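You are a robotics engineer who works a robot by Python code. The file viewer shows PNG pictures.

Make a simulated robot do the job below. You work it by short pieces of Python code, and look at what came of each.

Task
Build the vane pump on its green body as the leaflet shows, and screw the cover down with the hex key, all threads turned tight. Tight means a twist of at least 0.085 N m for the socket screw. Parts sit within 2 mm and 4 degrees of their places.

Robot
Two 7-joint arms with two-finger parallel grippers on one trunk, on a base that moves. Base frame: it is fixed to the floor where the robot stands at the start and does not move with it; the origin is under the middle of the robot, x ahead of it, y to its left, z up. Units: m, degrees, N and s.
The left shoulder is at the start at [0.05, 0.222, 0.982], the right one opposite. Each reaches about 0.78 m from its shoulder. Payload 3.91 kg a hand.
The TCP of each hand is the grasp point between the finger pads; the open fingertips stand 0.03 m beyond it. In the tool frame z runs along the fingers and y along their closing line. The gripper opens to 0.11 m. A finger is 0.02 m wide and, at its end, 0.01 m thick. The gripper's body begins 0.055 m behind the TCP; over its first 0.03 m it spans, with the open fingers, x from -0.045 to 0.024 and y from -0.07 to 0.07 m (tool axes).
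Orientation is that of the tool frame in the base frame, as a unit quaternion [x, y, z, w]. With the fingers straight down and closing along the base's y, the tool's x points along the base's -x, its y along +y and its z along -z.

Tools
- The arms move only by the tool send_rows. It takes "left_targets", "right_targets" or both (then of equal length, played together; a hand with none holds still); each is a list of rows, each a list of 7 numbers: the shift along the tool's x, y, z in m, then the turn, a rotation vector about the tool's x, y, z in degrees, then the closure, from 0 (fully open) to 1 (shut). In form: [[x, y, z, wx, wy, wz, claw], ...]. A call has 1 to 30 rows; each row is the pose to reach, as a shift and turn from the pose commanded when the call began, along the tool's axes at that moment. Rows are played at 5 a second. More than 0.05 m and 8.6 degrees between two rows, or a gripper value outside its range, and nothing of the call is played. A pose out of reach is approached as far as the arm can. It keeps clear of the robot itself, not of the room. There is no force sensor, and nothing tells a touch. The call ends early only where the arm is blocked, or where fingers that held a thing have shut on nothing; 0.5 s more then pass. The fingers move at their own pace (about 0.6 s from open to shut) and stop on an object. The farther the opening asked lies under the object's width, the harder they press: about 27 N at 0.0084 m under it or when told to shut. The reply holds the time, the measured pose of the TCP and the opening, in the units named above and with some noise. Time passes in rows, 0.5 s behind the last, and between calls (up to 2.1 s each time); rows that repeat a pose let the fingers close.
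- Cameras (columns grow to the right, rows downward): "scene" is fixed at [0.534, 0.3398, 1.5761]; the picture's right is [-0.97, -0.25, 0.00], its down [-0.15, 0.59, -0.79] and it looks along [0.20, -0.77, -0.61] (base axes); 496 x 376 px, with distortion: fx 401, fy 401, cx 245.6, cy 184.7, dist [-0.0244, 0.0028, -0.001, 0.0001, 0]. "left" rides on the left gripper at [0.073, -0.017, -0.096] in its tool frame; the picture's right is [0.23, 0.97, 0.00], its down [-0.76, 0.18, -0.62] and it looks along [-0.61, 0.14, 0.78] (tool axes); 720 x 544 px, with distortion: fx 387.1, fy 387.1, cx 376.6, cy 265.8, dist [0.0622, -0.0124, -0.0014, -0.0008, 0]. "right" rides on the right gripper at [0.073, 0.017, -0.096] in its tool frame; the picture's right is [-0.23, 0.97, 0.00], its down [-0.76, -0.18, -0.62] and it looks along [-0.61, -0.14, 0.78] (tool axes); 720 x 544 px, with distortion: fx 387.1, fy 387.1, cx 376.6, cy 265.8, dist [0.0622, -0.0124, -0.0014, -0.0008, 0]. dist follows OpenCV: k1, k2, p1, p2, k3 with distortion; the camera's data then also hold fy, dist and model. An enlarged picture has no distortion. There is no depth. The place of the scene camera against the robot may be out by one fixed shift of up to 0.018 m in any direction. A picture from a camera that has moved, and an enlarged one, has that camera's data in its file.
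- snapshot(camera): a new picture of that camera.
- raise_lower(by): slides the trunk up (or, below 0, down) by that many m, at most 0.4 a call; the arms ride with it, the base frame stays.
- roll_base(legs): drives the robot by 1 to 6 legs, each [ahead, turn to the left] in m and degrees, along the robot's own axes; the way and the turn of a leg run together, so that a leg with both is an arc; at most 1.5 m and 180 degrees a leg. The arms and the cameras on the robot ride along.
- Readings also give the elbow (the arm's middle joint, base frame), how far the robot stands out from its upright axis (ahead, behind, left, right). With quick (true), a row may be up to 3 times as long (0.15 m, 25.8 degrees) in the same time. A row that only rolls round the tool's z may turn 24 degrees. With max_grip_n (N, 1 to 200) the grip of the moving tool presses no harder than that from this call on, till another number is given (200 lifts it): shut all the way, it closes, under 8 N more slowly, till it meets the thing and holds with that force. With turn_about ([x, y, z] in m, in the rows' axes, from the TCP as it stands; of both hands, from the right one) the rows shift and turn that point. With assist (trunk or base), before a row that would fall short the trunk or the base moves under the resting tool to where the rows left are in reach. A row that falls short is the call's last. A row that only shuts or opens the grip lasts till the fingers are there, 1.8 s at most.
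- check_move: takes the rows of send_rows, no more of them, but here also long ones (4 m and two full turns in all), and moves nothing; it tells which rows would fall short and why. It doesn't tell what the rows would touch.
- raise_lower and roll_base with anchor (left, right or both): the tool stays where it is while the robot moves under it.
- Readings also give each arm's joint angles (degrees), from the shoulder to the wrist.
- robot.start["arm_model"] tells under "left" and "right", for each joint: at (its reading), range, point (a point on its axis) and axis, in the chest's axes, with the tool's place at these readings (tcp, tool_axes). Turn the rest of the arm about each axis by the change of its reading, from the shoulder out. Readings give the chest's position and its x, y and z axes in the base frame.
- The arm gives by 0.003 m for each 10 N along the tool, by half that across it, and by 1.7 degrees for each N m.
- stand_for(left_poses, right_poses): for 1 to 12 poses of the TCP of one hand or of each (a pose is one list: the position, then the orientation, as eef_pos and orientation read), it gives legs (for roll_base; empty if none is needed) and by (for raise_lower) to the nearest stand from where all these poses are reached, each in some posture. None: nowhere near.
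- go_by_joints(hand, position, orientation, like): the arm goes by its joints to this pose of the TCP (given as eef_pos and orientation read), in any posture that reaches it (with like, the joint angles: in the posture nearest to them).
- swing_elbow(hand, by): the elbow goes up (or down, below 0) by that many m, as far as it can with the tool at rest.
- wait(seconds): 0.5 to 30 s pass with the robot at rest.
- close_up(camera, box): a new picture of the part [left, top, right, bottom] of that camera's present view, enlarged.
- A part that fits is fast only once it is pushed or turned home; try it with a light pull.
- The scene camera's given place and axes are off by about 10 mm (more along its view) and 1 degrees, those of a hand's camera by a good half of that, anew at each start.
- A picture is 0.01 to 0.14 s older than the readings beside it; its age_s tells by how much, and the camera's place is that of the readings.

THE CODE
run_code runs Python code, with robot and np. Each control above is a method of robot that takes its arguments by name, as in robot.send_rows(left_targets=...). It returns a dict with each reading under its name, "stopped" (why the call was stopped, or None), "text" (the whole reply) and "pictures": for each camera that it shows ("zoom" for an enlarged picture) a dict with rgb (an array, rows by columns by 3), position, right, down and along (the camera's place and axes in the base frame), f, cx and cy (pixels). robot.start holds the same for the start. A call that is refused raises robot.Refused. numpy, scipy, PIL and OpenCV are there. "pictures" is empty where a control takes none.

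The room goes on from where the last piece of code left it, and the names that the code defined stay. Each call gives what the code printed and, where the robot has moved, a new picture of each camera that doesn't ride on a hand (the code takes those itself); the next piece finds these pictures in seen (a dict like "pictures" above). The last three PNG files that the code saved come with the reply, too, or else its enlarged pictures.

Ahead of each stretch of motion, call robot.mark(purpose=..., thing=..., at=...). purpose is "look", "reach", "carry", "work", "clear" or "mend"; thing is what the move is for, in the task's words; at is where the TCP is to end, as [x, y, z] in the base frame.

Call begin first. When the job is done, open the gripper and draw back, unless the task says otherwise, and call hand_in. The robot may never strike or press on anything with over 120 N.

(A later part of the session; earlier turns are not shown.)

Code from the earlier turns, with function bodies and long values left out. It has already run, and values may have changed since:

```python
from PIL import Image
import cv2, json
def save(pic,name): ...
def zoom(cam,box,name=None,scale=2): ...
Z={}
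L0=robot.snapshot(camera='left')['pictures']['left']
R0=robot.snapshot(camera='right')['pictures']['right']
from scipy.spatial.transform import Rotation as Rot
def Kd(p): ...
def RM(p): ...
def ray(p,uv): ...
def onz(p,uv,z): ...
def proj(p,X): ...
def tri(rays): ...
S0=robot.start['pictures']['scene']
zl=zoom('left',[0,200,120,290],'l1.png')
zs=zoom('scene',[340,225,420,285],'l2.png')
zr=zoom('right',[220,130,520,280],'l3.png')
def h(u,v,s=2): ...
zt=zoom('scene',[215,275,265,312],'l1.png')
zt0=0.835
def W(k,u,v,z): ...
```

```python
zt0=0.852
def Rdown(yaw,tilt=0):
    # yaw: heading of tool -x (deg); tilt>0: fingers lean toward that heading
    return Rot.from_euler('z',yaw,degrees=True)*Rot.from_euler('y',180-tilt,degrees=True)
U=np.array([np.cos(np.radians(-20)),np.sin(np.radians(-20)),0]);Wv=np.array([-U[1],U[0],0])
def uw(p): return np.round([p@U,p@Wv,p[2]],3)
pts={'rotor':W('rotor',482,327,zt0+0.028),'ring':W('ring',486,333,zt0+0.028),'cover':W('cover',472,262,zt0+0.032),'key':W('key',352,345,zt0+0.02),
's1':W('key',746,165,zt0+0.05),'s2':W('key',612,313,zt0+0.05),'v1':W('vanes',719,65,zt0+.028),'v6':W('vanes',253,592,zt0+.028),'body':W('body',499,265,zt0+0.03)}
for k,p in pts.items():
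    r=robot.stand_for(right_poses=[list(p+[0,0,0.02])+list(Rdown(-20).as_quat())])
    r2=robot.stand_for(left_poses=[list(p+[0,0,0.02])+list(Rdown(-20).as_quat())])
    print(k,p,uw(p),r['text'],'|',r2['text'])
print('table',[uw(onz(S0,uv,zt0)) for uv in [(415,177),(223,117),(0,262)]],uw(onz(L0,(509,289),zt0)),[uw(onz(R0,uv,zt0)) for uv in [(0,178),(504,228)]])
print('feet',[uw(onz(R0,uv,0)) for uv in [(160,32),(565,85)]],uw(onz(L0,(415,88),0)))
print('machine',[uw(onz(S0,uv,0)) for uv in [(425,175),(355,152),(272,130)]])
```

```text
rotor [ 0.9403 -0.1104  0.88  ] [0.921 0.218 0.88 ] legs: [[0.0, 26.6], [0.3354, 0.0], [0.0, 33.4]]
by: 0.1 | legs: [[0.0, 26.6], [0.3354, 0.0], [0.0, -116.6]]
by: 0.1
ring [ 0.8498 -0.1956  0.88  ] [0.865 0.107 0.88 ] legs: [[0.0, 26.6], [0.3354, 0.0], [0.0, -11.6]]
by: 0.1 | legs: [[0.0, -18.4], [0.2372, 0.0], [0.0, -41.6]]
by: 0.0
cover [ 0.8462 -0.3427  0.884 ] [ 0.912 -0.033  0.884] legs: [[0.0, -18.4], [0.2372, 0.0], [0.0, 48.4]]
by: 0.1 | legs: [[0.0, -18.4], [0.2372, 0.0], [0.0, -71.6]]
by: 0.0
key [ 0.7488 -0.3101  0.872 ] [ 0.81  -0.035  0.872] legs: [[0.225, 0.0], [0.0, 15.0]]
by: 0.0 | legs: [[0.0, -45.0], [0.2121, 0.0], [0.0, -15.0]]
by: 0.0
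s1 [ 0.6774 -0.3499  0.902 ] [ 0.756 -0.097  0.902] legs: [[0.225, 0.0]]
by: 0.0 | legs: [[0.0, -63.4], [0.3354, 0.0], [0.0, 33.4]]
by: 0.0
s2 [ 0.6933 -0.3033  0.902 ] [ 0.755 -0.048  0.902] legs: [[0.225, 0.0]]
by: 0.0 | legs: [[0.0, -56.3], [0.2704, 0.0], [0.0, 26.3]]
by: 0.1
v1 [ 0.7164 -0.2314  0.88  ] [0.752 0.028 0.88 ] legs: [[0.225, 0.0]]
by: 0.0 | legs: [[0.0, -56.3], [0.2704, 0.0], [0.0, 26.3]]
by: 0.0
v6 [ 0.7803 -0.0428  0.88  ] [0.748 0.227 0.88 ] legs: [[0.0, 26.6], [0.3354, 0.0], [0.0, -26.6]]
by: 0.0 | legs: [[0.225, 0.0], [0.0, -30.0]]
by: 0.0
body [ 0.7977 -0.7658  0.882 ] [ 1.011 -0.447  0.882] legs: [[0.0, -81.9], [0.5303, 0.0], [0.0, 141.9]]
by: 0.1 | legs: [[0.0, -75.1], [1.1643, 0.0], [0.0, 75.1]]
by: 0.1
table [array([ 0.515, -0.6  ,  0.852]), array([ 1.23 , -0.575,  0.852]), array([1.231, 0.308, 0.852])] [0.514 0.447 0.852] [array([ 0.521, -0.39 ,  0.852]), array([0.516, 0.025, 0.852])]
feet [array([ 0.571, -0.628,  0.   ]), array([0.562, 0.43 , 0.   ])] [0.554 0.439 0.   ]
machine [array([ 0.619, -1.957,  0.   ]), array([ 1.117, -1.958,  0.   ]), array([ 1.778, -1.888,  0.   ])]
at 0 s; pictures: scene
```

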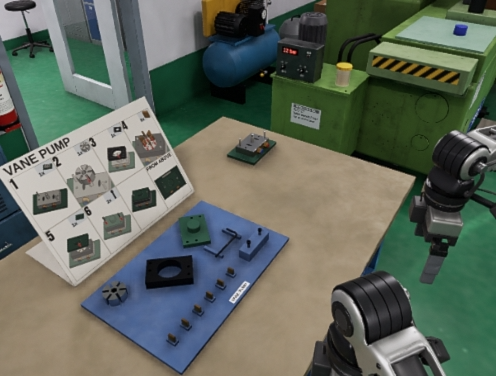

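```python
def P(u,w,z): return U*u+Wv*w+np.array([0,0,z])
def endof(legs,start=(0,0,0)):
    x,y,th=start
    for a,t in legs:
        th0=np.radians(th); dt=np.radians(t)
        if abs(dt)<1e-9: x+=a*np.cos(th0);y+=a*np.sin(th0)
        else:
            r=a/dt; x+=r*(np.sin(th0+dt)-np.sin(th0)); y-=r*(np.cos(th0+dt)-np.cos(th0))
        th+=t
    return x,y,th
import time
def sf(names_or_pts,yaw=-20):
    ps=[list((pts[k] if isinstance(k,str) else k)+[0,0,0.03])+list(Rdown(yaw).as_quat()) for k in names_or_pts]
    t=time.time();r=robot.stand_for(right_poses=ps)
    if r.get('legs') is None: return r['text']
    x,y,th=endof(r['legs']); return uw(np.array([x,y,0]))[:2],round(th+20,1),r['by'],round(time.time()-t,1)
for c in [['body','v1'],['body','v6'],['body','ring'],['body','cover'],['body','rotor']]:
    print(c,sf(c))
for u in [0.98,1.01,1.03,1.05,1.07,1.09]:
    print(u,[sf([P(u,w,0.88)]) for w in (-0.25,-0.1,0.05)])
```

```text
['body', 'v1'] (array([ 0.25 , -0.468]), 80.0, 0.1, 0.2)
['body', 'v6'] legs: None
by: None
['body', 'ring'] legs: None
by: None
['body', 'cover'] legs: None
by: None
['body', 'rotor'] legs: None
by: None
0.98 [(array([ 0.244, -0.23 ]), 80.0, 0.1, 0.7), (array([0.237, 0.007]), 50.0, 0.1, 0.7), (array([0.237, 0.007]), 80.0, 0.1, 0.6)]
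1.01 [(array([ 0.244, -0.23 ]), 80.0, 0.1, 0.6), (array([ 0.244, -0.23 ]), 80.0, 0.1, 0.5), (array([0.237, 0.007]), 80.0, 0.1, 0.6)]
1.03 ['legs: None\nby: None', 'legs: None\nby: None', (array([0.833, 0.782]), 5.0, 0.1, 0.4)]
1.05 ['legs: None\nby: None', 'legs: None\nby: None', (array([0.833, 0.782]), 5.0, 0.1, 0.6)]
1.07 ['legs: None\nby: None', 'legs: None\nby: None', (array([0.833, 0.782]), 5.0, 0.1, 0.6)]
1.09 ['legs: None\nby: None', 'legs: None\nby: None', (array([0.833, 0.782]), 20.0, 0.1, 0.5)]
at 0 s; pictures: scene
```

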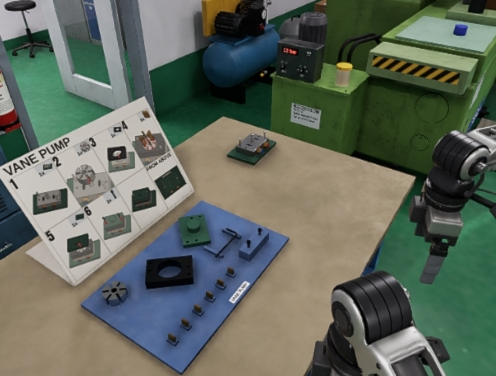

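```python
res=set()
for hand in ['right','left']:
  for u in [0.86,0.92,0.98,1.01,1.02,1.03]:
    for w in np.arange(-0.55,0.45,0.07):
        r=robot.stand_for(**{hand+'_poses':[list(P(u,w,0.91))+list(Rdown(-20).as_quat())]})
        if r.get('legs') is None: continue
        x,y,th=endof(r['legs']); a=uw(np.array([x,y,0]))
        res.add((float(a[0]),float(a[1]),round((th+20+180)%360-180)))
from collections import defaultdict
d=defaultdict(list)
for a,b,c in sorted(res): d[(a,b)].append(c)
for k,v in d.items(): print(k,v)
```

```text
(0.211, 0.077) [50]
(0.218, -0.16) [-40]
(0.224, 0.481) [35]
(0.225, -0.397) [-70, -40]
(0.23, 0.244) [-70, -40, 35, 50, 80]
(0.237, 0.007) [-70, -40, 50, 80]
(0.244, -0.23) [-70, -40, 35, 50, 80]
(0.25, -0.468) [-40, 50, 80]
(0.269, 0.577) [20, 50]
(0.43, 0.794) [20]
(0.499, 0.821) [20]
(0.5, -0.936) [20, 80, 110]
(0.595, 0.776) [-70, 20]
(0.596, -0.98) [20, 110]
(0.666, -0.955) [5, 20, 80, 110]
(0.666, 0.802) [20]
(0.833, 0.782) [-70, 5, 20]
(0.834, -0.973) [20]
(0.903, -0.949) [5, 20, 110]
at 0 s; pictures: scene
```

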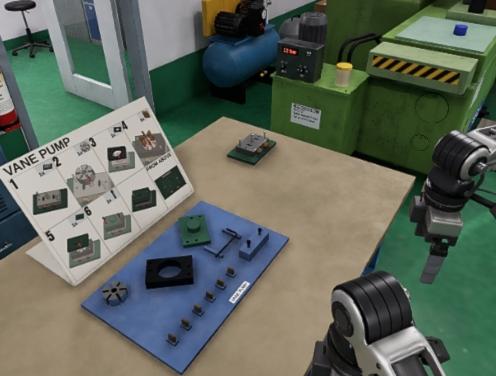

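```python
def local(k,corners,feats,z):
    C=np.array([W(k,*c,z) for c in corners]); c=C.mean(0)
    ex=(C[1]-C[0]+C[2]-C[3]); L=np.linalg.norm(ex)/2; ex/=2*L
    ey=np.array([-ex[1],ex[0],0]); Wd=abs((C[0]-C[3]+C[1]-C[2])@ey)/2
    print(k,'centre',c,uw(c),'yaw',np.degrees(np.arctan2(ex[1],ex[0])),'size',L*1e3,Wd*1e3)
    for n,f in feats.items():
        q=W(k,*f,z)-c; print('  ',n,round(q@ex*1e3,1),round(q@ey*1e3,1))
    return c,ex,ey
c,ex,ey=local('ring',[(167,208),(806,141),(821,459),(143,534)],{'a':(218,256),'b':(212,359),'c':(757,300),'d':(760,405)},0.88)
def fitcircle(Q):
    Q=np.array(Q)[:,:2]; A=np.c_[2*Q,np.ones(len(Q))]; s=np.linalg.lstsq(A,(Q**2).sum(1),rcond=None)[0]
    r=np.sqrt(s[2]+s[0]**2+s[1]**2); return s[:2],r,np.linalg.norm(Q-s[:2],axis=1)-r
cc,r,e=fitcircle([W('ring',*uv,0.88) for uv in [(306,360),(330,410),(455,460),(657,349),(666,305),(515,206),(380,245),(560,438)]])
print('bore',(cc-c[:2])@ex[:2]*1e3,(cc-c[:2])@ey[:2]*1e3,r*2e3,e*1e3)
local('cover',[(302,604),(224,159),(639,92),(749,526)],{'a':(373,549),'b':(518,523),'c':(440,159),'d':(575,137)},0.872)
local('body',[(240,333),(486,124),(750,200),(515,415)],{'dow1':(308,326),'h1':(396,352),'h2':(596,177),'dow2':(685,203),'shaft':(499,262)},0.882)
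# rectified leaflet
zz=[robot.close_up(camera='scene',box=b)['pictures']['zoom'] for b in ([80,120,160,180],[110,110,190,170])]
A_=onz(S0,(74,286),0.853);B_=onz(S0,(194,191),0.853)
ea=(B_-A_)/np.linalg.norm(B_-A_)
o,v=ray(S0,(145,97)); t=((B_-o)@ea)/(v@ea); T_=o+t*v; eb=T_-B_; print(uw(A_),uw(B_),uw(T_),np.linalg.norm(eb),np.linalg.norm(B_-A_))
def rect(p,O,e1,e2,n1,n2):
    a,b=np.meshgrid(np.arange(n1),np.arange(n2))
    X=O+a.reshape(-1,1)*e1+b.reshape(-1,1)*e2
    Xc=(X-p['position'])@RM(p)
    x=Xc[:,0]/Xc[:,2];y=Xc[:,1]/Xc[:,2]
    K,d=Kd(p); r2=x*x+y*y; k=1+d[0]*r2+d[1]*r2*r2
    xd=x*k+2*d[2]*x*y+d[3]*(r2+2*x*x); yd=y*k+d[2]*(r2+2*y*y)+2*d[3]*x*y
    return cv2.remap(p['rgb'],(K[0,0]*xd+K[0,2]).reshape(n2,n1).astype('f4'),(K[1,1]*yd+K[1,2]).reshape(n2,n1).astype('f4'),cv2.INTER_CUBIC)
Lw=B_-A_;ebn=eb/np.linalg.norm(eb)
i1=rect(zz[0],A_+Lw*0.49+eb*0.85,ea*0.00016,-ebn*0.00016,680,720)
i2=rect(zz[1],A_+Lw*0.73+eb*0.85,ea*0.00016,-ebn*0.00016,680,720)
Image.fromarray(np.hstack([i1,i2])).save('l1.png')
```

```text
ring centre [ 0.85   -0.1961  0.88  ] [0.866 0.106 0.88 ] yaw -157.4107198744323 size 103.772667204917 66.87537505731726
   a -43.1 21.8
   b -43.1 0.2
   c 42.9 0.3
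   d 42.8 -21.3
bore 0.13596634722140633 0.1148678250372496 54.44750666115869 [ 1.2858  0.3509 -1.0375  0.626   1.1085 -1.1152 -0.4201 -0.9222]
cover centre [ 0.8448 -0.3388  0.872 ] [ 0.91  -0.029  0.872] yaw -61.357439323893566 size 101.05683426962885 67.20789707964647
   a -41.7 21.9
   b -41.6 0.0
   c 42.2 -0.0
   d 42.1 -21.8
body centre [ 0.7976 -0.7658  0.882 ] [ 1.011 -0.447  0.882] yaw -106.79198562302206 size 100.8162927087352 65.3711744257531
   dow1 -42.0 21.9
   h1 -41.1 0.8
   h2 42.4 0.6
   dow2 42.9 -21.3
   shaft 0.9 0.7
[1.025 0.251 0.853] [ 1.026 -0.164  0.853] [ 1.171 -0.164  1.109] 0.29466110643969057 0.41514446139748057
at 0 s; pictures: l1.png
```

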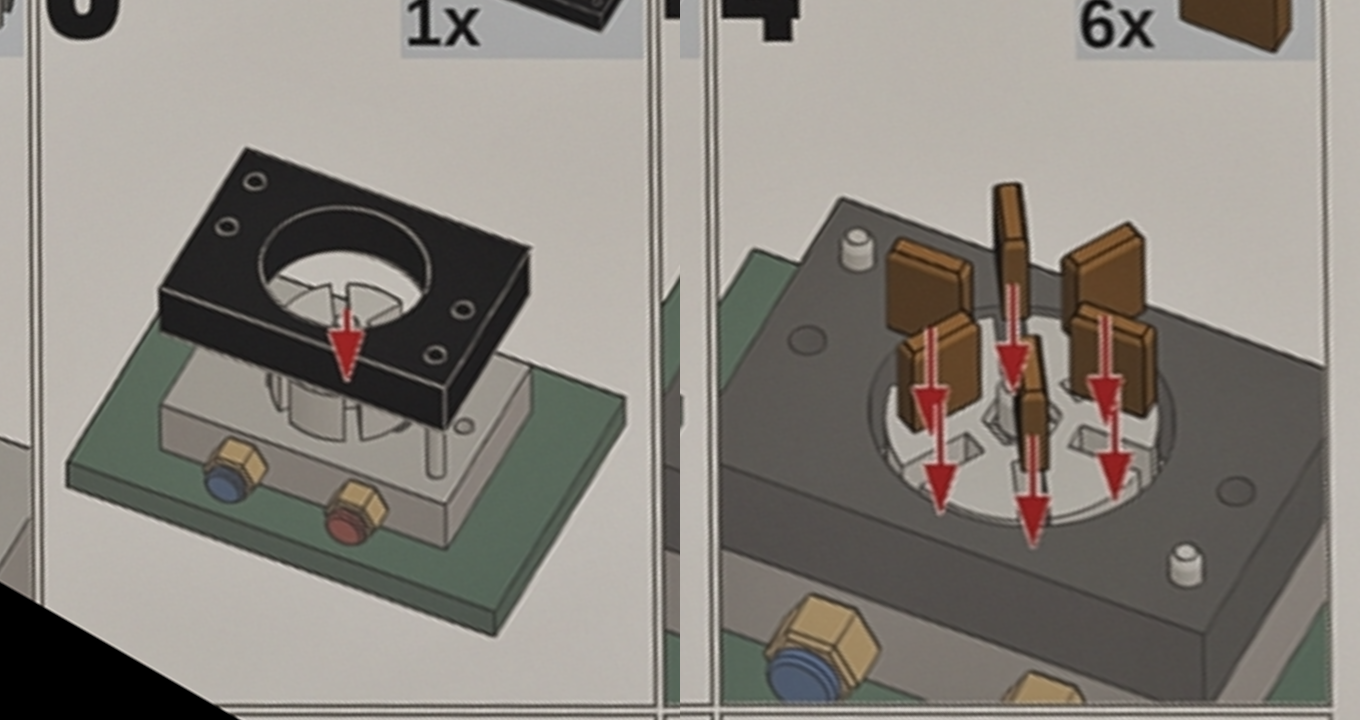

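```python
AM=robot.start['arm_model']
def fk(hand,q,full=False):
    m=AM[hand]; R=np.eye(3); t=np.zeros(3); Ps=[];As=[]
    for i in range(7):
        a=np.array(m['axis'][i]);a=a/np.linalg.norm(a); p=np.array(m['point'][i])
        Ps.append(R@p+t);As.append(R@a)
        Ri=Rot.from_rotvec(a*np.radians(q[i]-m['at'][i])).as_matrix()
        t=R@(p-Ri@p)+t; R=R@Ri
    pos=R@np.array(m['tcp'])+t; Rt=R@np.array(m['tool_axes']).T
    return (pos,Rt,Ps,As) if full else (pos,Rt)
def row(p0,R0_,p,R,c):
    return list(R0_.inv().apply(np.array(p)-p0))+list((R0_.inv()*R).as_rotvec(degrees=True))+[float(c)]
st=robot.start
p0=np.array(st['right_eef_pos']);Rr0=Rot.from_quat(st['right_orientation'])
sh=np.array([0.05,-0.2222,0.982])
for az in (-60,-105):
  for d_ in (0.55,0.565,0.575,0.582,0.59):
    p=sh+[d_*np.cos(np.radians(az)),d_*np.sin(np.radians(az)),-0.19]
    pm=sh+[0.45*np.cos(np.radians(az/2)),0.45*np.sin(np.radians(az/2)),-0.1]
    r=robot.check_move(right_targets=[row(p0,Rr0,pm,Rdown(az/2),0),row(p0,Rr0,p,Rdown(az),0)])
    print(az,d_,r['text'])
print(r.keys())
print('cart',uw(onz(L0,(618,230),0)))
```

```text
-60 0.55 every row is in reach
-60 0.565 every row is in reach
-60 0.575 every row is in reach
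-60 0.582 every row is in reach
-60 0.59 right hand would fall short: row 2 (row 2: joint 1, 7 at its end (1 is at the shoulder); short by 0.013 m and 1.0 degrees; no clear posture reaches the last pose from here; it does with the base 0.2 m ahead and 0.0 to the left; it does with the tool turned by [-13.0, -8.0, 0.0] degrees about the base axes; with assist the robot looks for a place from which the rows are in reach)
-105 0.55 every row is in reach
-105 0.565 every row is in reach
-105 0.575 every row is in reach
-105 0.582 every row is in reach
-105 0.59 right hand would fall short: row 2 (row 2: joint 7 at its end (1 is at the shoulder); short by 0.01 m and 1.0 degrees; no clear posture reaches the last pose from here; it does with the tool turned by [-14.0, 4.0, 0.0] degrees about the base axes; with assist the robot looks for a place from which the rows are in reach)
dict_keys(['stopped', 'text', 'right hand would fall short', 'pictures'])
cart [0.543 1.3   0.   ]
at 0 s; pictures: scene
```

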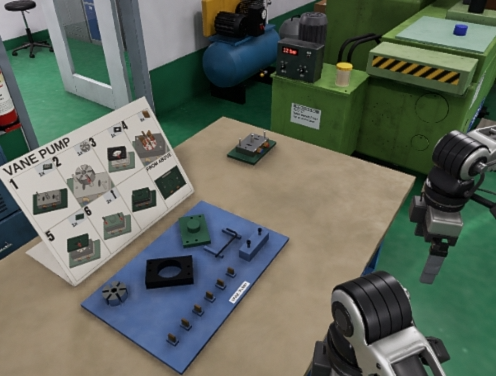

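```python
def rel(stand,u,w,z,yaw,tilt=0,mirror=False):
    uc,wc,hd,up=stand
    c,s=np.cos(np.radians(hd)),np.sin(np.radians(hd))
    x=(u-uc)*c+(w-wc)*s; y=-(u-uc)*s+(w-wc)*c
    yw=yaw+20-hd
    if mirror: y=-y;yw=-yw
    return np.array([x,y,z-up]),yw,tilt
def chk(seq,hand='right'):
    p0=np.array(st[hand+'_eef_pos']);R_=Rot.from_quat(st[hand+'_orientation'])
    rows=[];last=0
    for p,yw,t in seq:
        r=row(p0,R_,p,Rdown(yw,t),0)
        rows.append(r)
    return robot.check_move(**{hand+'_targets':rows})['text']
for up in (0.0,0.07,0.14):
  for hd in (80,90):
    s1=(0.245,0.09,hd,up); s2=(0.25,-0.33+(90-hd)*0.004,hd,up)
    for mirror in (False,True):
        sg=-1 if mirror else 1
        seq=[(np.array([0.3,-0.5*sg,1.05-up]),-90*sg,0),rel(s1,0.921,0.218,0.9,-110,0,mirror),rel(s2,1.011,-0.447,0.96,-107,0,mirror),rel(s2,0.95,-0.15,0.96,-130,0,mirror),rel(s2,0.866,0.106,0.895,-157,0,mirror),
         rel(s2,1.011,-0.447,0.93,-107,0,mirror),rel(s2,0.748,0.227,0.905,-200,0,mirror),rel(s2,1.028,-0.455,0.93,-227,0,mirror)]
        print(up,hd,mirror,chk(seq,'left' if mirror else 'right')[:260])
```

```text
0.0 80 False right hand would fall short: row 4, 6, 7, 8 (row 4: joint 7 at its end (1 is at the shoulder); short by 0.216 m and 240.0 degrees; the last pose is in reach with the trunk moved by 0.05 m; with assist the robot looks for a place from which the rows are in reac
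0.0 80 True left hand would fall short: row 1, 2, 3, 4, 5, 6, 7, 8 (row 1: joint 1, 6 at its end (1 is at the shoulder); short by 0.089 m and 17.0 degrees; the last pose is in reach with the trunk moved by 0.05 m; with assist the robot looks for a place from which the row
0.0 90 False right hand would fall short: row 3, 4, 6, 7, 8 (row 3: the arm is stretched; short by 0.004 m and 0.0 degrees; the last pose is in reach with the trunk moved by 0.1 m; with assist the robot looks for a place from which the rows are in reach)
0.0 90 True left hand would fall short: row 1, 2, 3, 4, 5, 6, 7, 8 (row 1: joint 1, 6 at its end (1 is at the shoulder); short by 0.089 m and 17.0 degrees; the last pose is in reach with the trunk moved by 0.1 m; with assist the robot looks for a place from which the rows
0.07 80 False right hand would fall short: row 4, 6, 7 (row 4: joint 7 at its end (1 is at the shoulder); short by 0.211 m and 235.0 degrees; another posture of the arm reaches the last pose; with assist the robot looks for a place from which the rows are in reach)
0.07 80 True left hand would fall short: row 1, 2, 3, 4, 5, 6, 7 (row 1: joint 1, 6 at its end (1 is at the shoulder); short by 0.065 m and 12.0 degrees; another posture of the arm reaches the last pose; with assist the robot looks for a place from which the rows are in re
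0.07 90 False right hand would fall short: row 4, 6, 7 (row 4: joint 7 at its end (1 is at the shoulder); short by 0.213 m and 237.0 degrees; another posture of the arm reaches the last pose; with assist the robot looks for a place from which the rows are in reach)
0.07 90 True left hand would fall short: row 1, 2, 3, 4, 5, 6, 7 (row 1: joint 1, 6 at its end (1 is at the shoulder); short by 0.065 m and 12.0 degrees; another posture of the arm reaches the last pose; with assist the robot looks for a place from which the rows are in re
0.14 80 False right hand would fall short: row 4, 6, 7 (row 4: joint 7 at its end (1 is at the shoulder); short by 0.208 m and 234.0 degrees; another posture of the arm reaches the last pose; with assist the robot looks for a place from which the rows are in reach)
0.14 80 True left hand would fall short: row 4, 6, 7 (row 4: joint 7 at its end (1 is at the shoulder); short by 0.209 m and 234.0 degrees; another posture of the arm reaches the last pose; with assist the robot looks for a place from which the rows are in reach)
0.14 90 False right hand would fall short: row 4, 6, 7 (row 4: joint 7 at its end (1 is at the shoulder); short by 0.211 m and 235.0 degrees; another posture of the arm reaches the last pose; with assist the robot looks for a place from which the rows are in reach)
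0.14 90 True left hand would fall short: row 4, 6, 7 (row 4: joint 7 at its end (1 is at the shoulder); short by 0.212 m and 235.0 degrees; another posture of the arm reaches the last pose; with assist the robot looks for a place from which the rows are in reach)
at 0 s; pictures: scene
```

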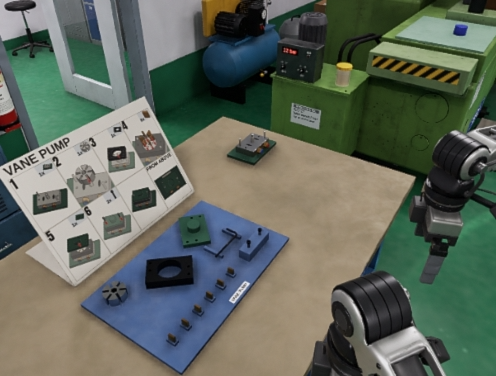

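```python
def chk(seq,hand='right'):
    p0=np.array(st[hand+'_eef_pos']);R_=Rot.from_quat(st[hand+'_orientation'])
    rows=[]
    for p,yw,t in seq:
        r=row(p0,R_,p,Rdown(yw,t),0); r[3:6]=[0,0,-yw]
        rows.append(r)
    return robot.check_move(**{hand+'_targets':rows})['text']
for up in (0.04,0.08,0.12,0.16):
  for hd in (80,90,100):
    s1=(0.245,0.09,hd,up); s2=(0.25,-0.33+(90-hd)*0.004,hd,up)
    for mirror in (False,True):
        sg=-1 if mirror else 1
        seq=[(np.array([0.3,-0.5*sg,0.98-up]),-90*sg,0),rel(s1,0.921,0.218,0.9,-110,0,mirror),rel(s2,1.011,-0.447,0.96,-107,0,mirror),rel(s2,0.95,-0.15,0.96,-130,0,mirror),rel(s2,0.866,0.106,0.895,-157,0,mirror),
         rel(s2,1.011,-0.447,0.93,-107,0,mirror),rel(s2,0.748,0.147,0.905,-200,0,mirror),rel(s2,0.748,0.227,0.905,-200,0,mirror),rel(s2,1.028,-0.455,0.93,-227,0,mirror)]
        print(up,hd,mirror,chk(seq,'left' if mirror else 'right')[:160])
```

```text
0.04 80 False right hand would fall short: row 8, 9 (row 8: joint 1, 2 at its end (1 is at the shoulder); short by 0.018 m and 0.0 degrees; another posture of the arm reaches
0.04 80 True left hand would fall short: row 1, 2, 3, 4, 5 (row 1: joint 1, 6 at its end (1 is at the shoulder); short by 0.055 m and 10.0 degrees; another posture of the ar
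0.04 90 False right hand would fall short: row 8, 9 (row 8: joint 1, 2 at its end (1 is at the shoulder); short by 0.004 m and 0.0 degrees; the last pose is in reach with the
0.04 90 True left hand would fall short: row 1, 2, 3, 4, 5, 9 (row 1: joint 1, 6 at its end (1 is at the shoulder); short by 0.055 m and 10.0 degrees; the last pose is in re
0.04 100 False right hand would fall short: row 3, 8, 9 (row 3: the arm is stretched; short by 0.004 m and 0.0 degrees; no clear posture reaches the last pose from here; it do
0.04 100 True left hand would fall short: row 1, 2, 3, 4, 5, 8, 9 (row 1: joint 1, 6 at its end (1 is at the shoulder); short by 0.055 m and 10.0 degrees; no clear posture re
0.08 80 False right hand would fall short: row 8 (row 8: joint 1, 2 at its end (1 is at the shoulder); short by 0.022 m and 0.0 degrees; another posture of the arm reaches th
0.08 80 True every row is in reach
0.08 90 False right hand would fall short: row 8 (row 8: joint 1, 2 at its end (1 is at the shoulder); short by 0.008 m and 0.0 degrees; another posture of the arm reaches th
0.08 90 True every row is in reach
0.08 100 False right hand would fall short: row 8, 9 (row 8: joint 1 at its end (1 is at the shoulder); short by 0.009 m and 0.0 degrees; no clear posture reaches the last pos
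0.08 100 True left hand would fall short: row 9 (row 9: the arm is stretched; short by 0.011 m and 0.0 degrees; no clear posture reaches the last pose from here; it does with
0.12 80 False right hand would fall short: row 8 (row 8: joint 1, 2 at its end (1 is at the shoulder); short by 0.033 m and 0.0 degrees; another posture of the arm reaches th
0.12 80 True every row is in reach
0.12 90 False right hand would fall short: row 8 (row 8: joint 1, 2 at its end (1 is at the shoulder); short by 0.018 m and 0.0 degrees; another posture of the arm reaches th
0.12 90 True every row is in reach
0.12 100 False right hand would fall short: row 8, 9 (row 8: joint 1 at its end (1 is at the shoulder); short by 0.018 m and 0.0 degrees; no clear posture reaches the last pos
0.12 100 True left hand would fall short: row 9 (row 9: the arm is stretched; short by 0.007 m and 0.0 degrees; no clear posture reaches the last pose from here; it does with
0.16 80 False right hand would fall short: row 5, 8, 9 (row 5: joint 1 at its end (1 is at the shoulder); short by 0.004 m and 0.0 degrees; another posture of the arm reaches
0.16 80 True every row is in reach
0.16 90 False right hand would fall short: row 8 (row 8: joint 1, 2 at its end (1 is at the shoulder); short by 0.036 m and 0.0 degrees; another posture of the arm reaches th
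0.16 90 True every row is in reach
0.16 100 False right hand would fall short: row 9 (row 9: the arm is stretched; short by 0.013 m and 0.0 degrees; no clear posture reaches the last pose from here; it does wit
0.16 100 True left hand would fall short: row 9 (row 9: the arm is stretched; short by 0.007 m and 0.0 degrees; no clear posture reaches the last pose from here; it does with
at 0 s; pictures: scene
```

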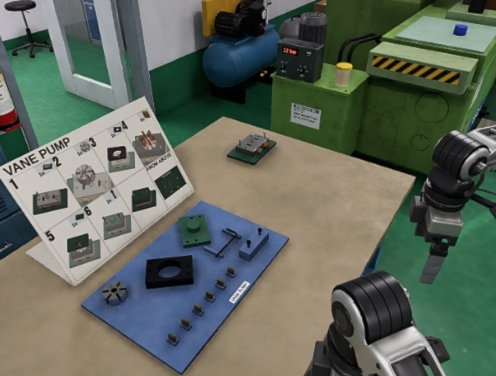

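```python
rs=[robot.snapshot(camera='right') for i in range(6)]
print(rs[0].keys()); print(rs[0]['text'])
for r in rs: print(r.get('time'),r['pictures']['right']['position'],r['pictures']['right']['along'],r.get('right_eef_pos'),r.get('right_orientation'))
print(repr(st['right_eef_pos']),repr(st['right_orientation']))
```

```text
dict_keys(['stopped', 'text', 'taken', 'pictures'])
taken
None [ 0.2815 -0.2207  1.1472] [ 0.6058 -0.1412 -0.783 ] None None
None [ 0.2815 -0.2207  1.1472] [ 0.6058 -0.1412 -0.783 ] None None
None [ 0.2815 -0.2207  1.1472] [ 0.6058 -0.1412 -0.783 ] None None
None [ 0.2815 -0.2207  1.1472] [ 0.6058 -0.1412 -0.783 ] None None
None [ 0.2815 -0.2207  1.1472] [ 0.6058 -0.1412 -0.783 ] None None
None [ 0.2815 -0.2207  1.1472] [ 0.6058 -0.1412 -0.783 ] None None
[0.3556, -0.2368, 1.0502] [0.0, 1.0, 0.0, 0.0]
at 0 s; pictures: none, as the robot has not moved
```

```python
LOG=[]
robot.mark(purpose='reach',thing='rotor',at=[0.94,-0.11,0.90])
r=robot.raise_lower(by=0.08); LOG.append(r); print(r['text'])
r=robot.roll_base(legs=[[0.235,0],[0.04,70]]); LOG.append(r); print(r['text'])
x,y,th=r['robot x, y, heading']; print(uw(np.array([x,y,0])),th+20)
L1=robot.snapshot(camera='left')['pictures']['left']; save(L1,'l1.png')
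R1=robot.snapshot(camera='right')['pictures']['right']; save(R1,'l2.png')
print(R1['position'],R1['along'],L1['position'])
```

```text
time: 1.5
left_eef_pos: [0.4865, 0.0725, 1.1249]
left_orientation: [0.0, 1.0, 0.0, 0.0]
left_gripper_width: 0.1103
left_joint angles: [114.6, 12.8, -79.3, 60.6, -75.6, 115.1, -126.7]
left_elbow: [0.3173, 0.2696, 1.1869]
right_eef_pos: [0.3564, -0.2367, 1.1299]
right_orientation: [0.0, 1.0, 0.0, 0.0]
right_gripper_width: 0.1101
right_joint angles: [-15.7, 138.6, 42.8, 101.7, -40.7, 94.8, -140.5]
right_elbow: [0.1299, -0.4098, 1.2835]
trunk travel left (down, up): [-0.304, 0.178]
robot x, y, heading: [0.0012, 0.001, 0.0]
stands out: [0.534, 0.293, 0.338, 0.484]
chest position: [0.0011, -0.0003, 1.0614]
chest axes: [[1.0, 0.0, -0.0002], [0.0, 1.0, 0.0001], [0.0002, -0.0001, 1.0]]
time: 6.4
left_eef_pos: [0.3483, 0.5053, 1.1262]
left_orientation: [-0.584, 0.812, 0.0, 0.001]
left_gripper_width: 0.1103
left_joint angles: [114.6, 12.9, -79.2, 60.8, -75.5, 115.1, -126.6]
left_elbow: [0.1112, 0.4057, 1.1887]
right_eef_pos: [0.6021, 0.2825, 1.1314]
right_orientation: [-0.585, 0.811, 0.0, 0.0]
right_gripper_width: 0.1101
right_joint angles: [-15.6, 138.6, 42.8, 101.7, -40.7, 94.8, -140.5]
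right_elbow: [0.6903, 0.0122, 1.2798]
trunk travel left (down, up): [-0.304, 0.179]
robot x, y, heading: [0.2634, 0.0211, 71.4]
stands out: [0.533, 0.293, 0.338, 0.484]
chest position: [0.2625, 0.0211, 1.0612]
chest axes: [[0.3166, 0.9486, 0.0001], [-0.9486, 0.3166, 0.0002], [0.0002, -0.0001, 1.0]]
[0.24 0.11 0.  ] 91.4
[0.5615 0.2192 1.2268] [ 0.3269  0.5298 -0.7826] [0.3414 0.432  1.2213]
at 6 s; pictures: scene, l1.png, l2.png
```

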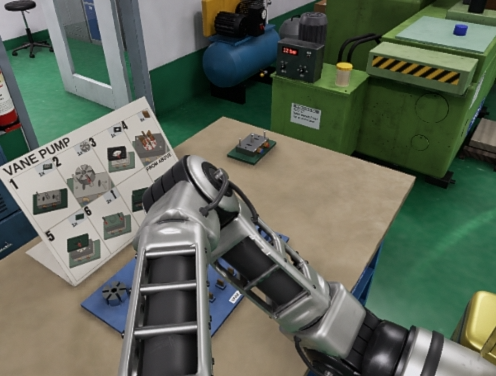

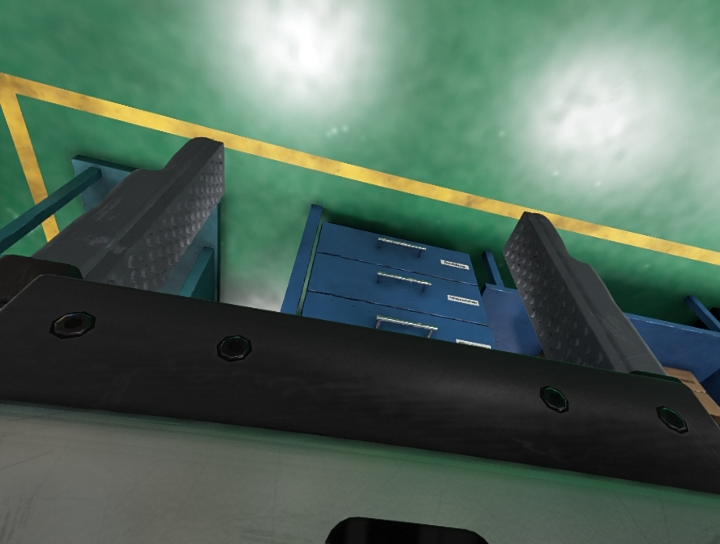

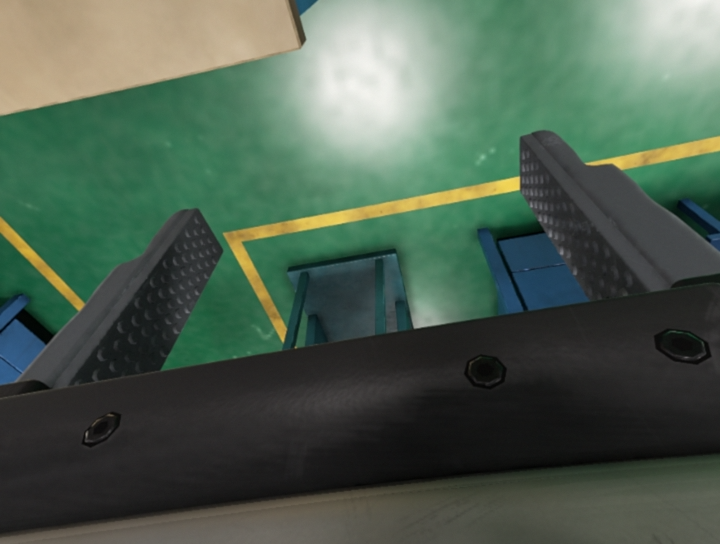

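```python
print('corner',uw(onz(R1,(300,47),0.852)), tri([ray(R1,(300,47)),ray(L0,(509,289))]))
rc=W('rotor',482,327,0.88)
for uv in [(288,356),(676,302),(402,215),(566,445),(589,189),(369,473)]:
    q=W('rotor',*uv,0.88)-rc; print(np.degrees(np.arctan2(q[1],q[0]))%60,np.linalg.norm(q))
CMD={'p':np.array([0.6021,0.2825,1.1305]),'yaw':71.5,'tilt':0.0,'roll':0.0,'c':0.0}
def Rof(yaw,tilt=0,roll=0): return Rdown(yaw,tilt)*Rot.from_euler('x',roll,degrees=True)
def clo(width): return float(np.clip(1-width/0.11,0,1))
def state(): return np.r_[CMD['p'],CMD['yaw'],CMD['tilt'],CMD['roll'],CMD['c']]
def wp(p=None,yaw=None,tilt=None,roll=None,c=None,prev=None):
    s=(state() if prev is None else prev).copy()
    if p is not None: s[:3]=p
    for i,v in ((3,yaw),(4,tilt),(5,roll),(6,c)):
        if v is not None: s[i]=v
    return s
def path(wps,v=0.04,w=8.2,blend=0.03,nmin=2,ease=True):
    # wps: list of dicts; rounded corners, eased ends
    S=[state()]
    for d in wps: S.append(wp(prev=S[-1],**d))
    def cost(a,b): return max(np.linalg.norm(b[:3]-a[:3])/v,np.linalg.norm(b[3:6]-a[3:6])/w,1e-6)
    D=[S[0]]
    for i in range(1,len(S)-1):
        a,b,c=S[i-1],S[i],S[i+1]
        fa=min(0.45,blend/max(np.linalg.norm(b[:3]-a[:3]),1e-6)); fc=min(0.45,blend/max(np.linalg.norm(c[:3]-b[:3]),1e-6))
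        A=b+(a-b)*fa;C=b+(c-b)*fc
        for t in np.linspace(0,1,12): D.append((1-t)**2*A+2*t*(1-t)*b+t*t*C)
    D.append(S[-1]);D=np.array(D)
    s=np.r_[0,np.cumsum([cost(D[i],D[i+1]) for i in range(len(D)-1)])]
    n=nmin
    while True:
        k=np.arange(n)+0.5
        sp=np.minimum(1,np.minimum(k/1.6,(n-k)/2.2)) if ease else np.ones(n)
        if sp.sum()>=s[-1]: break
        n+=1
    ts=np.cumsum(sp)/sp.sum()*s[-1]
    return [np.array([np.interp(t,s,D[:,j]) for j in range(7)]) for t in ts]
def torows(states,s0=None):
    s0=state() if s0 is None else s0; R_=Rof(*s0[3:6]); rows=[];last=np.zeros(3)
    for s in states:
        r=row(s0[:3],R_,s[:3],Rof(*s[3:6]),np.clip(s[6],0,1)); rv=np.array(r[3:6]); a=np.linalg.norm(rv)
        if a>1e-6:
            rv=min([rv/a*(a+360*k) for k in (-2,-1,0,1)],key=lambda x:np.linalg.norm(x-last))
        elif np.linalg.norm(last)>180: rv=last/np.linalg.norm(last)*360
        last=rv; r[3:6]=list(rv); rows.append([float(x) for x in r])
    return rows
def check(states):
    k=max(1,int(np.ceil(len(states)/28))); ss=states[::-1][::k][::-1]
    return robot.check_move(right_targets=torows(ss))['text']
HIST=[];STAND=1
def play(states,verbose=True,**kw):
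    global last
    for i in range(0,len(states),30):
        ch=states[i:i+30]
        r=robot.send_rows(right_targets=torows(ch),**kw); s=ch[-1]
        CMD.update(p=s[:3].copy(),yaw=s[3],tilt=s[4],roll=s[5],c=s[6]); last=r
        HIST.append((STAND,s.copy(),{k:v for k,v in r.items() if k!='pictures'}))
        if r['stopped'] or 'short' in r['text']:
            print('!!',r['text']); raise RuntimeError('stopped')
    if verbose: rep(r)
    return r
def rep(r):
    s=state(); dR=(Rot.from_quat(r['right_orientation'])*Rof(*s[3:6]).inv()).as_rotvec(degrees=True)
    print('t',r['time'],'cmd',s[:6],'err mm',np.round((np.array(r['right_eef_pos'])-s[:3])*1e3,1),'deg',np.round(dR,2),'w',r['right_gripper_width'],'q',r['right_joint angles'],'trunk',r['chest position'][2])
def go(wps,**kw):
    pk={k:kw.pop(k) for k in ('v','w','blend','nmin','ease') if k in kw}
    ss=path(wps,**pk); t=check(ss)
    if 'every row' not in t: print('NOT MOVED:',t); raise RuntimeError('reach')
    return play(ss,**kw)
ss=path([dict(p=rc+[0,0,0.10],yaw=-95,c=clo(0.08))]); print(len(ss),check(ss))
```

```text
corner [0.529 0.447 0.852] (array([0.6458, 0.2439, 0.8464]), [np.float64(0.006970224585806793), np.float64(0.006970224585806521)])
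25.36930859109612 0.024776487323096345
23.83725543851469 0.025032384384772406
24.75468185516432 0.024120552632526982
24.68844746337595 0.024523018508474975
24.05289998847944 0.024310547582296626
24.11013657408418 0.024633256034798514
23 every row is in reach
at 6 s; pictures: scene
```

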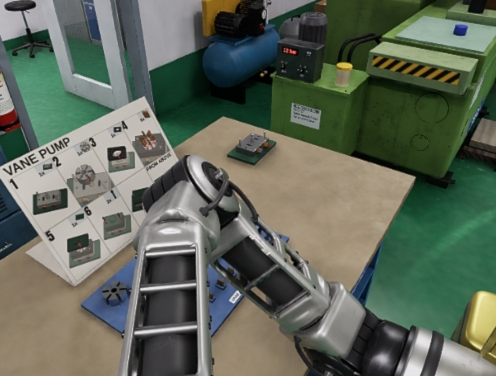

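```python
robot.mark(purpose='reach',thing='rotor',at=[0.94,-0.11,0.895])
r=go([dict(p=rc+[0,0,0.13],yaw=-100,c=clo(0.085))])
VIEWS={}
def snap(name,file='l1.png',scale=2):
    p=robot.snapshot(camera='right')['pictures']['right']
    VIEWS[name]={'pic':p,'cmd':state(),'read':{k:v for k,v in last.items() if k!='pictures'},'stand':STAND,'z':{}}
    if file:
        im=Image.fromarray(p['rgb'][:400]); im.resize((im.width*scale,im.height*scale),Image.LANCZOS).save(file)
    return p
p=snap('a'); print(p['position'],p['along'])
```

```text
t 11.5 cmd [   0.9403   -0.1104    1.01   -100.        0.        0.    ] err mm [-1.2  1.4 -1.5] deg [ 0.15 -0.18  0.18] w 0.0853 q [46.7, 133.3, -64.4, 77.3, -60.6, 88.1, -58.4] trunk 1.0601
[ 0.9679 -0.0404  1.106 ] [-0.2401 -0.5718 -0.7845]
at 11 s; pictures: scene, l1.png
```

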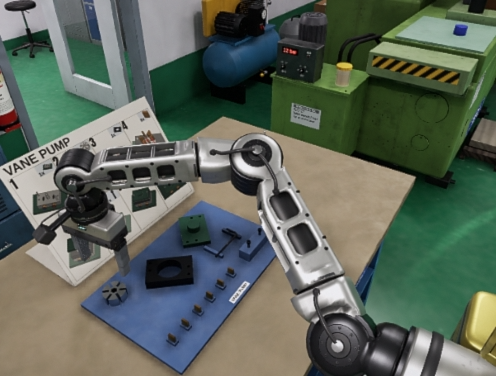

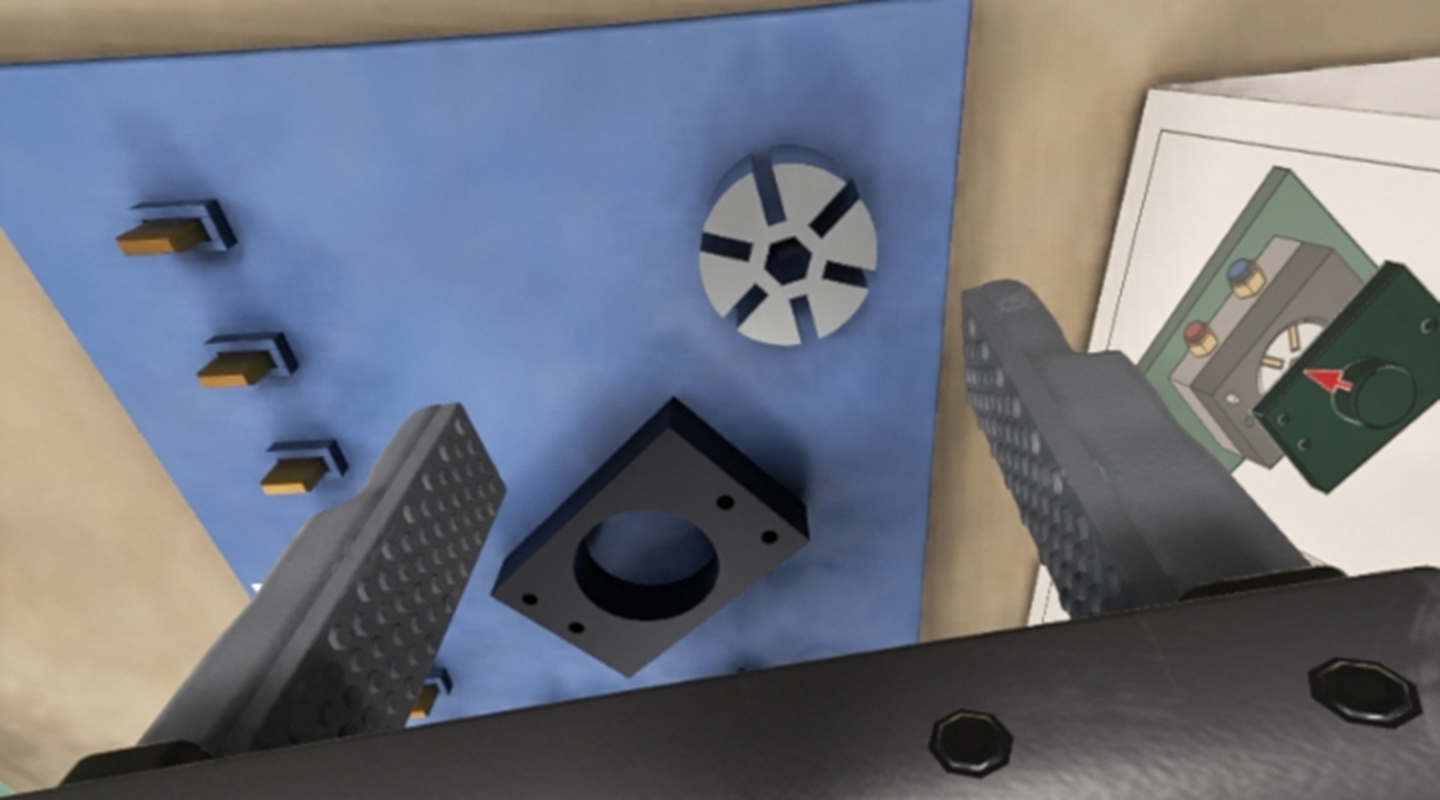

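```python
def mosaic(cam,box,zoomf):
    Wd,H=(496,376) if cam=='scene' else (720,544)
    tw,th=Wd/zoomf,H/zoomf
    nx=max(1,int(np.ceil((box[2]-box[0]-tw)/(tw*0.9)))+1); ny=max(1,int(np.ceil((box[3]-box[1]-th)/(th*0.9)))+1)
    T=[]
    for y in np.linspace(box[1],max(box[1],box[3]-th),ny):
        for x in np.linspace(box[0],max(box[0],box[2]-tw),nx):
            T.append(robot.close_up(camera=cam,box=[float(x),float(y),float(min(Wd,x+tw)),float(min(H,y+th))])['pictures']['zoom'])
    F=float(np.median([t['f'] for t in T]))
    x0=min(-t['cx']/t['f'] for t in T);x1=max((t['rgb'].shape[1]-t['cx'])/t['f'] for t in T)
    y0=min(-t['cy']/t['f'] for t in T);y1=max((t['rgb'].shape[0]-t['cy'])/t['f'] for t in T)
    w_,h_=int((x1-x0)*F),int((y1-y0)*F); cx,cy=-x0*F,-y0*F
    acc=np.zeros((h_,w_,3),'f4');ws=np.zeros((h_,w_),'f4')
    for t in T:
        s=F/t['f']; M=np.array([[s,0,cx-s*t['cx']],[0,s,cy-s*t['cy']]])
        hh,ww=t['rgb'].shape[:2]; wt=np.outer(np.minimum(np.arange(hh),np.arange(hh)[::-1])+.1,np.minimum(np.arange(ww),np.arange(ww)[::-1])+.1).astype('f4')
        wv=cv2.warpAffine(wt,M,(w_,h_)); acc+=cv2.warpAffine(t['rgb'],M,(w_,h_),flags=cv2.INTER_CUBIC,borderMode=cv2.BORDER_REPLICATE)*wv[...,None]; ws+=wv
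    m={k:T[0][k] for k in ('position','right','down','along')}
    m.update(rgb=np.clip(acc/np.maximum(ws,1e-6)[...,None],0,255).astype('u1'),f=F,cx=cx,cy=cy)
    return m
t=time.time()
VIEWS['a']['m']=mosaic('right',[40,0,600,350],4); print(time.time()-t,VIEWS['a']['m']['rgb'].shape,VIEWS['a']['m']['f'])
VIEWS['a']['s']=mosaic('scene',[60,235,205,320],6); print(time.time()-t,VIEWS['a']['s']['rgb'].shape)
def show(m,box=None,file='l1.png',scale=1,pts=None,lines=None,gamma=1.0,grid=0):
    im=m['rgb']; box=box or [0,0,im.shape[1],im.shape[0]]; box=[int(b) for b in box]
    M=np.array([[scale,0,-box[0]*scale],[0,scale,-box[1]*scale]],float)
    im=cv2.warpAffine(im,M,(int((box[2]-box[0])*scale),int((box[3]-box[1])*scale)),flags=cv2.INTER_CUBIC)
    if gamma!=1: im=(255*(im/255.)**gamma).astype('u1')
    f=lambda q:(np.round((np.array(q)-box[:2])*scale*16)).astype(np.int32)
    if lines is not None:
        for i,l in enumerate(lines):
            col=(255,0,0)
            if isinstance(l,tuple): l,col=l
            cv2.polylines(im,[f(l)],False,col,1,cv2.LINE_AA,4)
    if pts is not None:
        for q in pts: cv2.circle(im,tuple(int(a) for a in f(q)),40,(255,0,0),1,cv2.LINE_AA,4)
    if file: Image.fromarray(im).save(file)
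    return im
show(VIEWS['a']['m'],[600,200,2000,1400],'l1.png',gamma=0.8)
show(VIEWS['a']['s'],None,'l2.png',scale=1.5,gamma=0.7)
```

```text
15.016266345977783 (1400, 2225, 3) 1570.4
18.21706199645996 (509, 868, 3)
at 11 s; pictures: l1.png, l2.png
```

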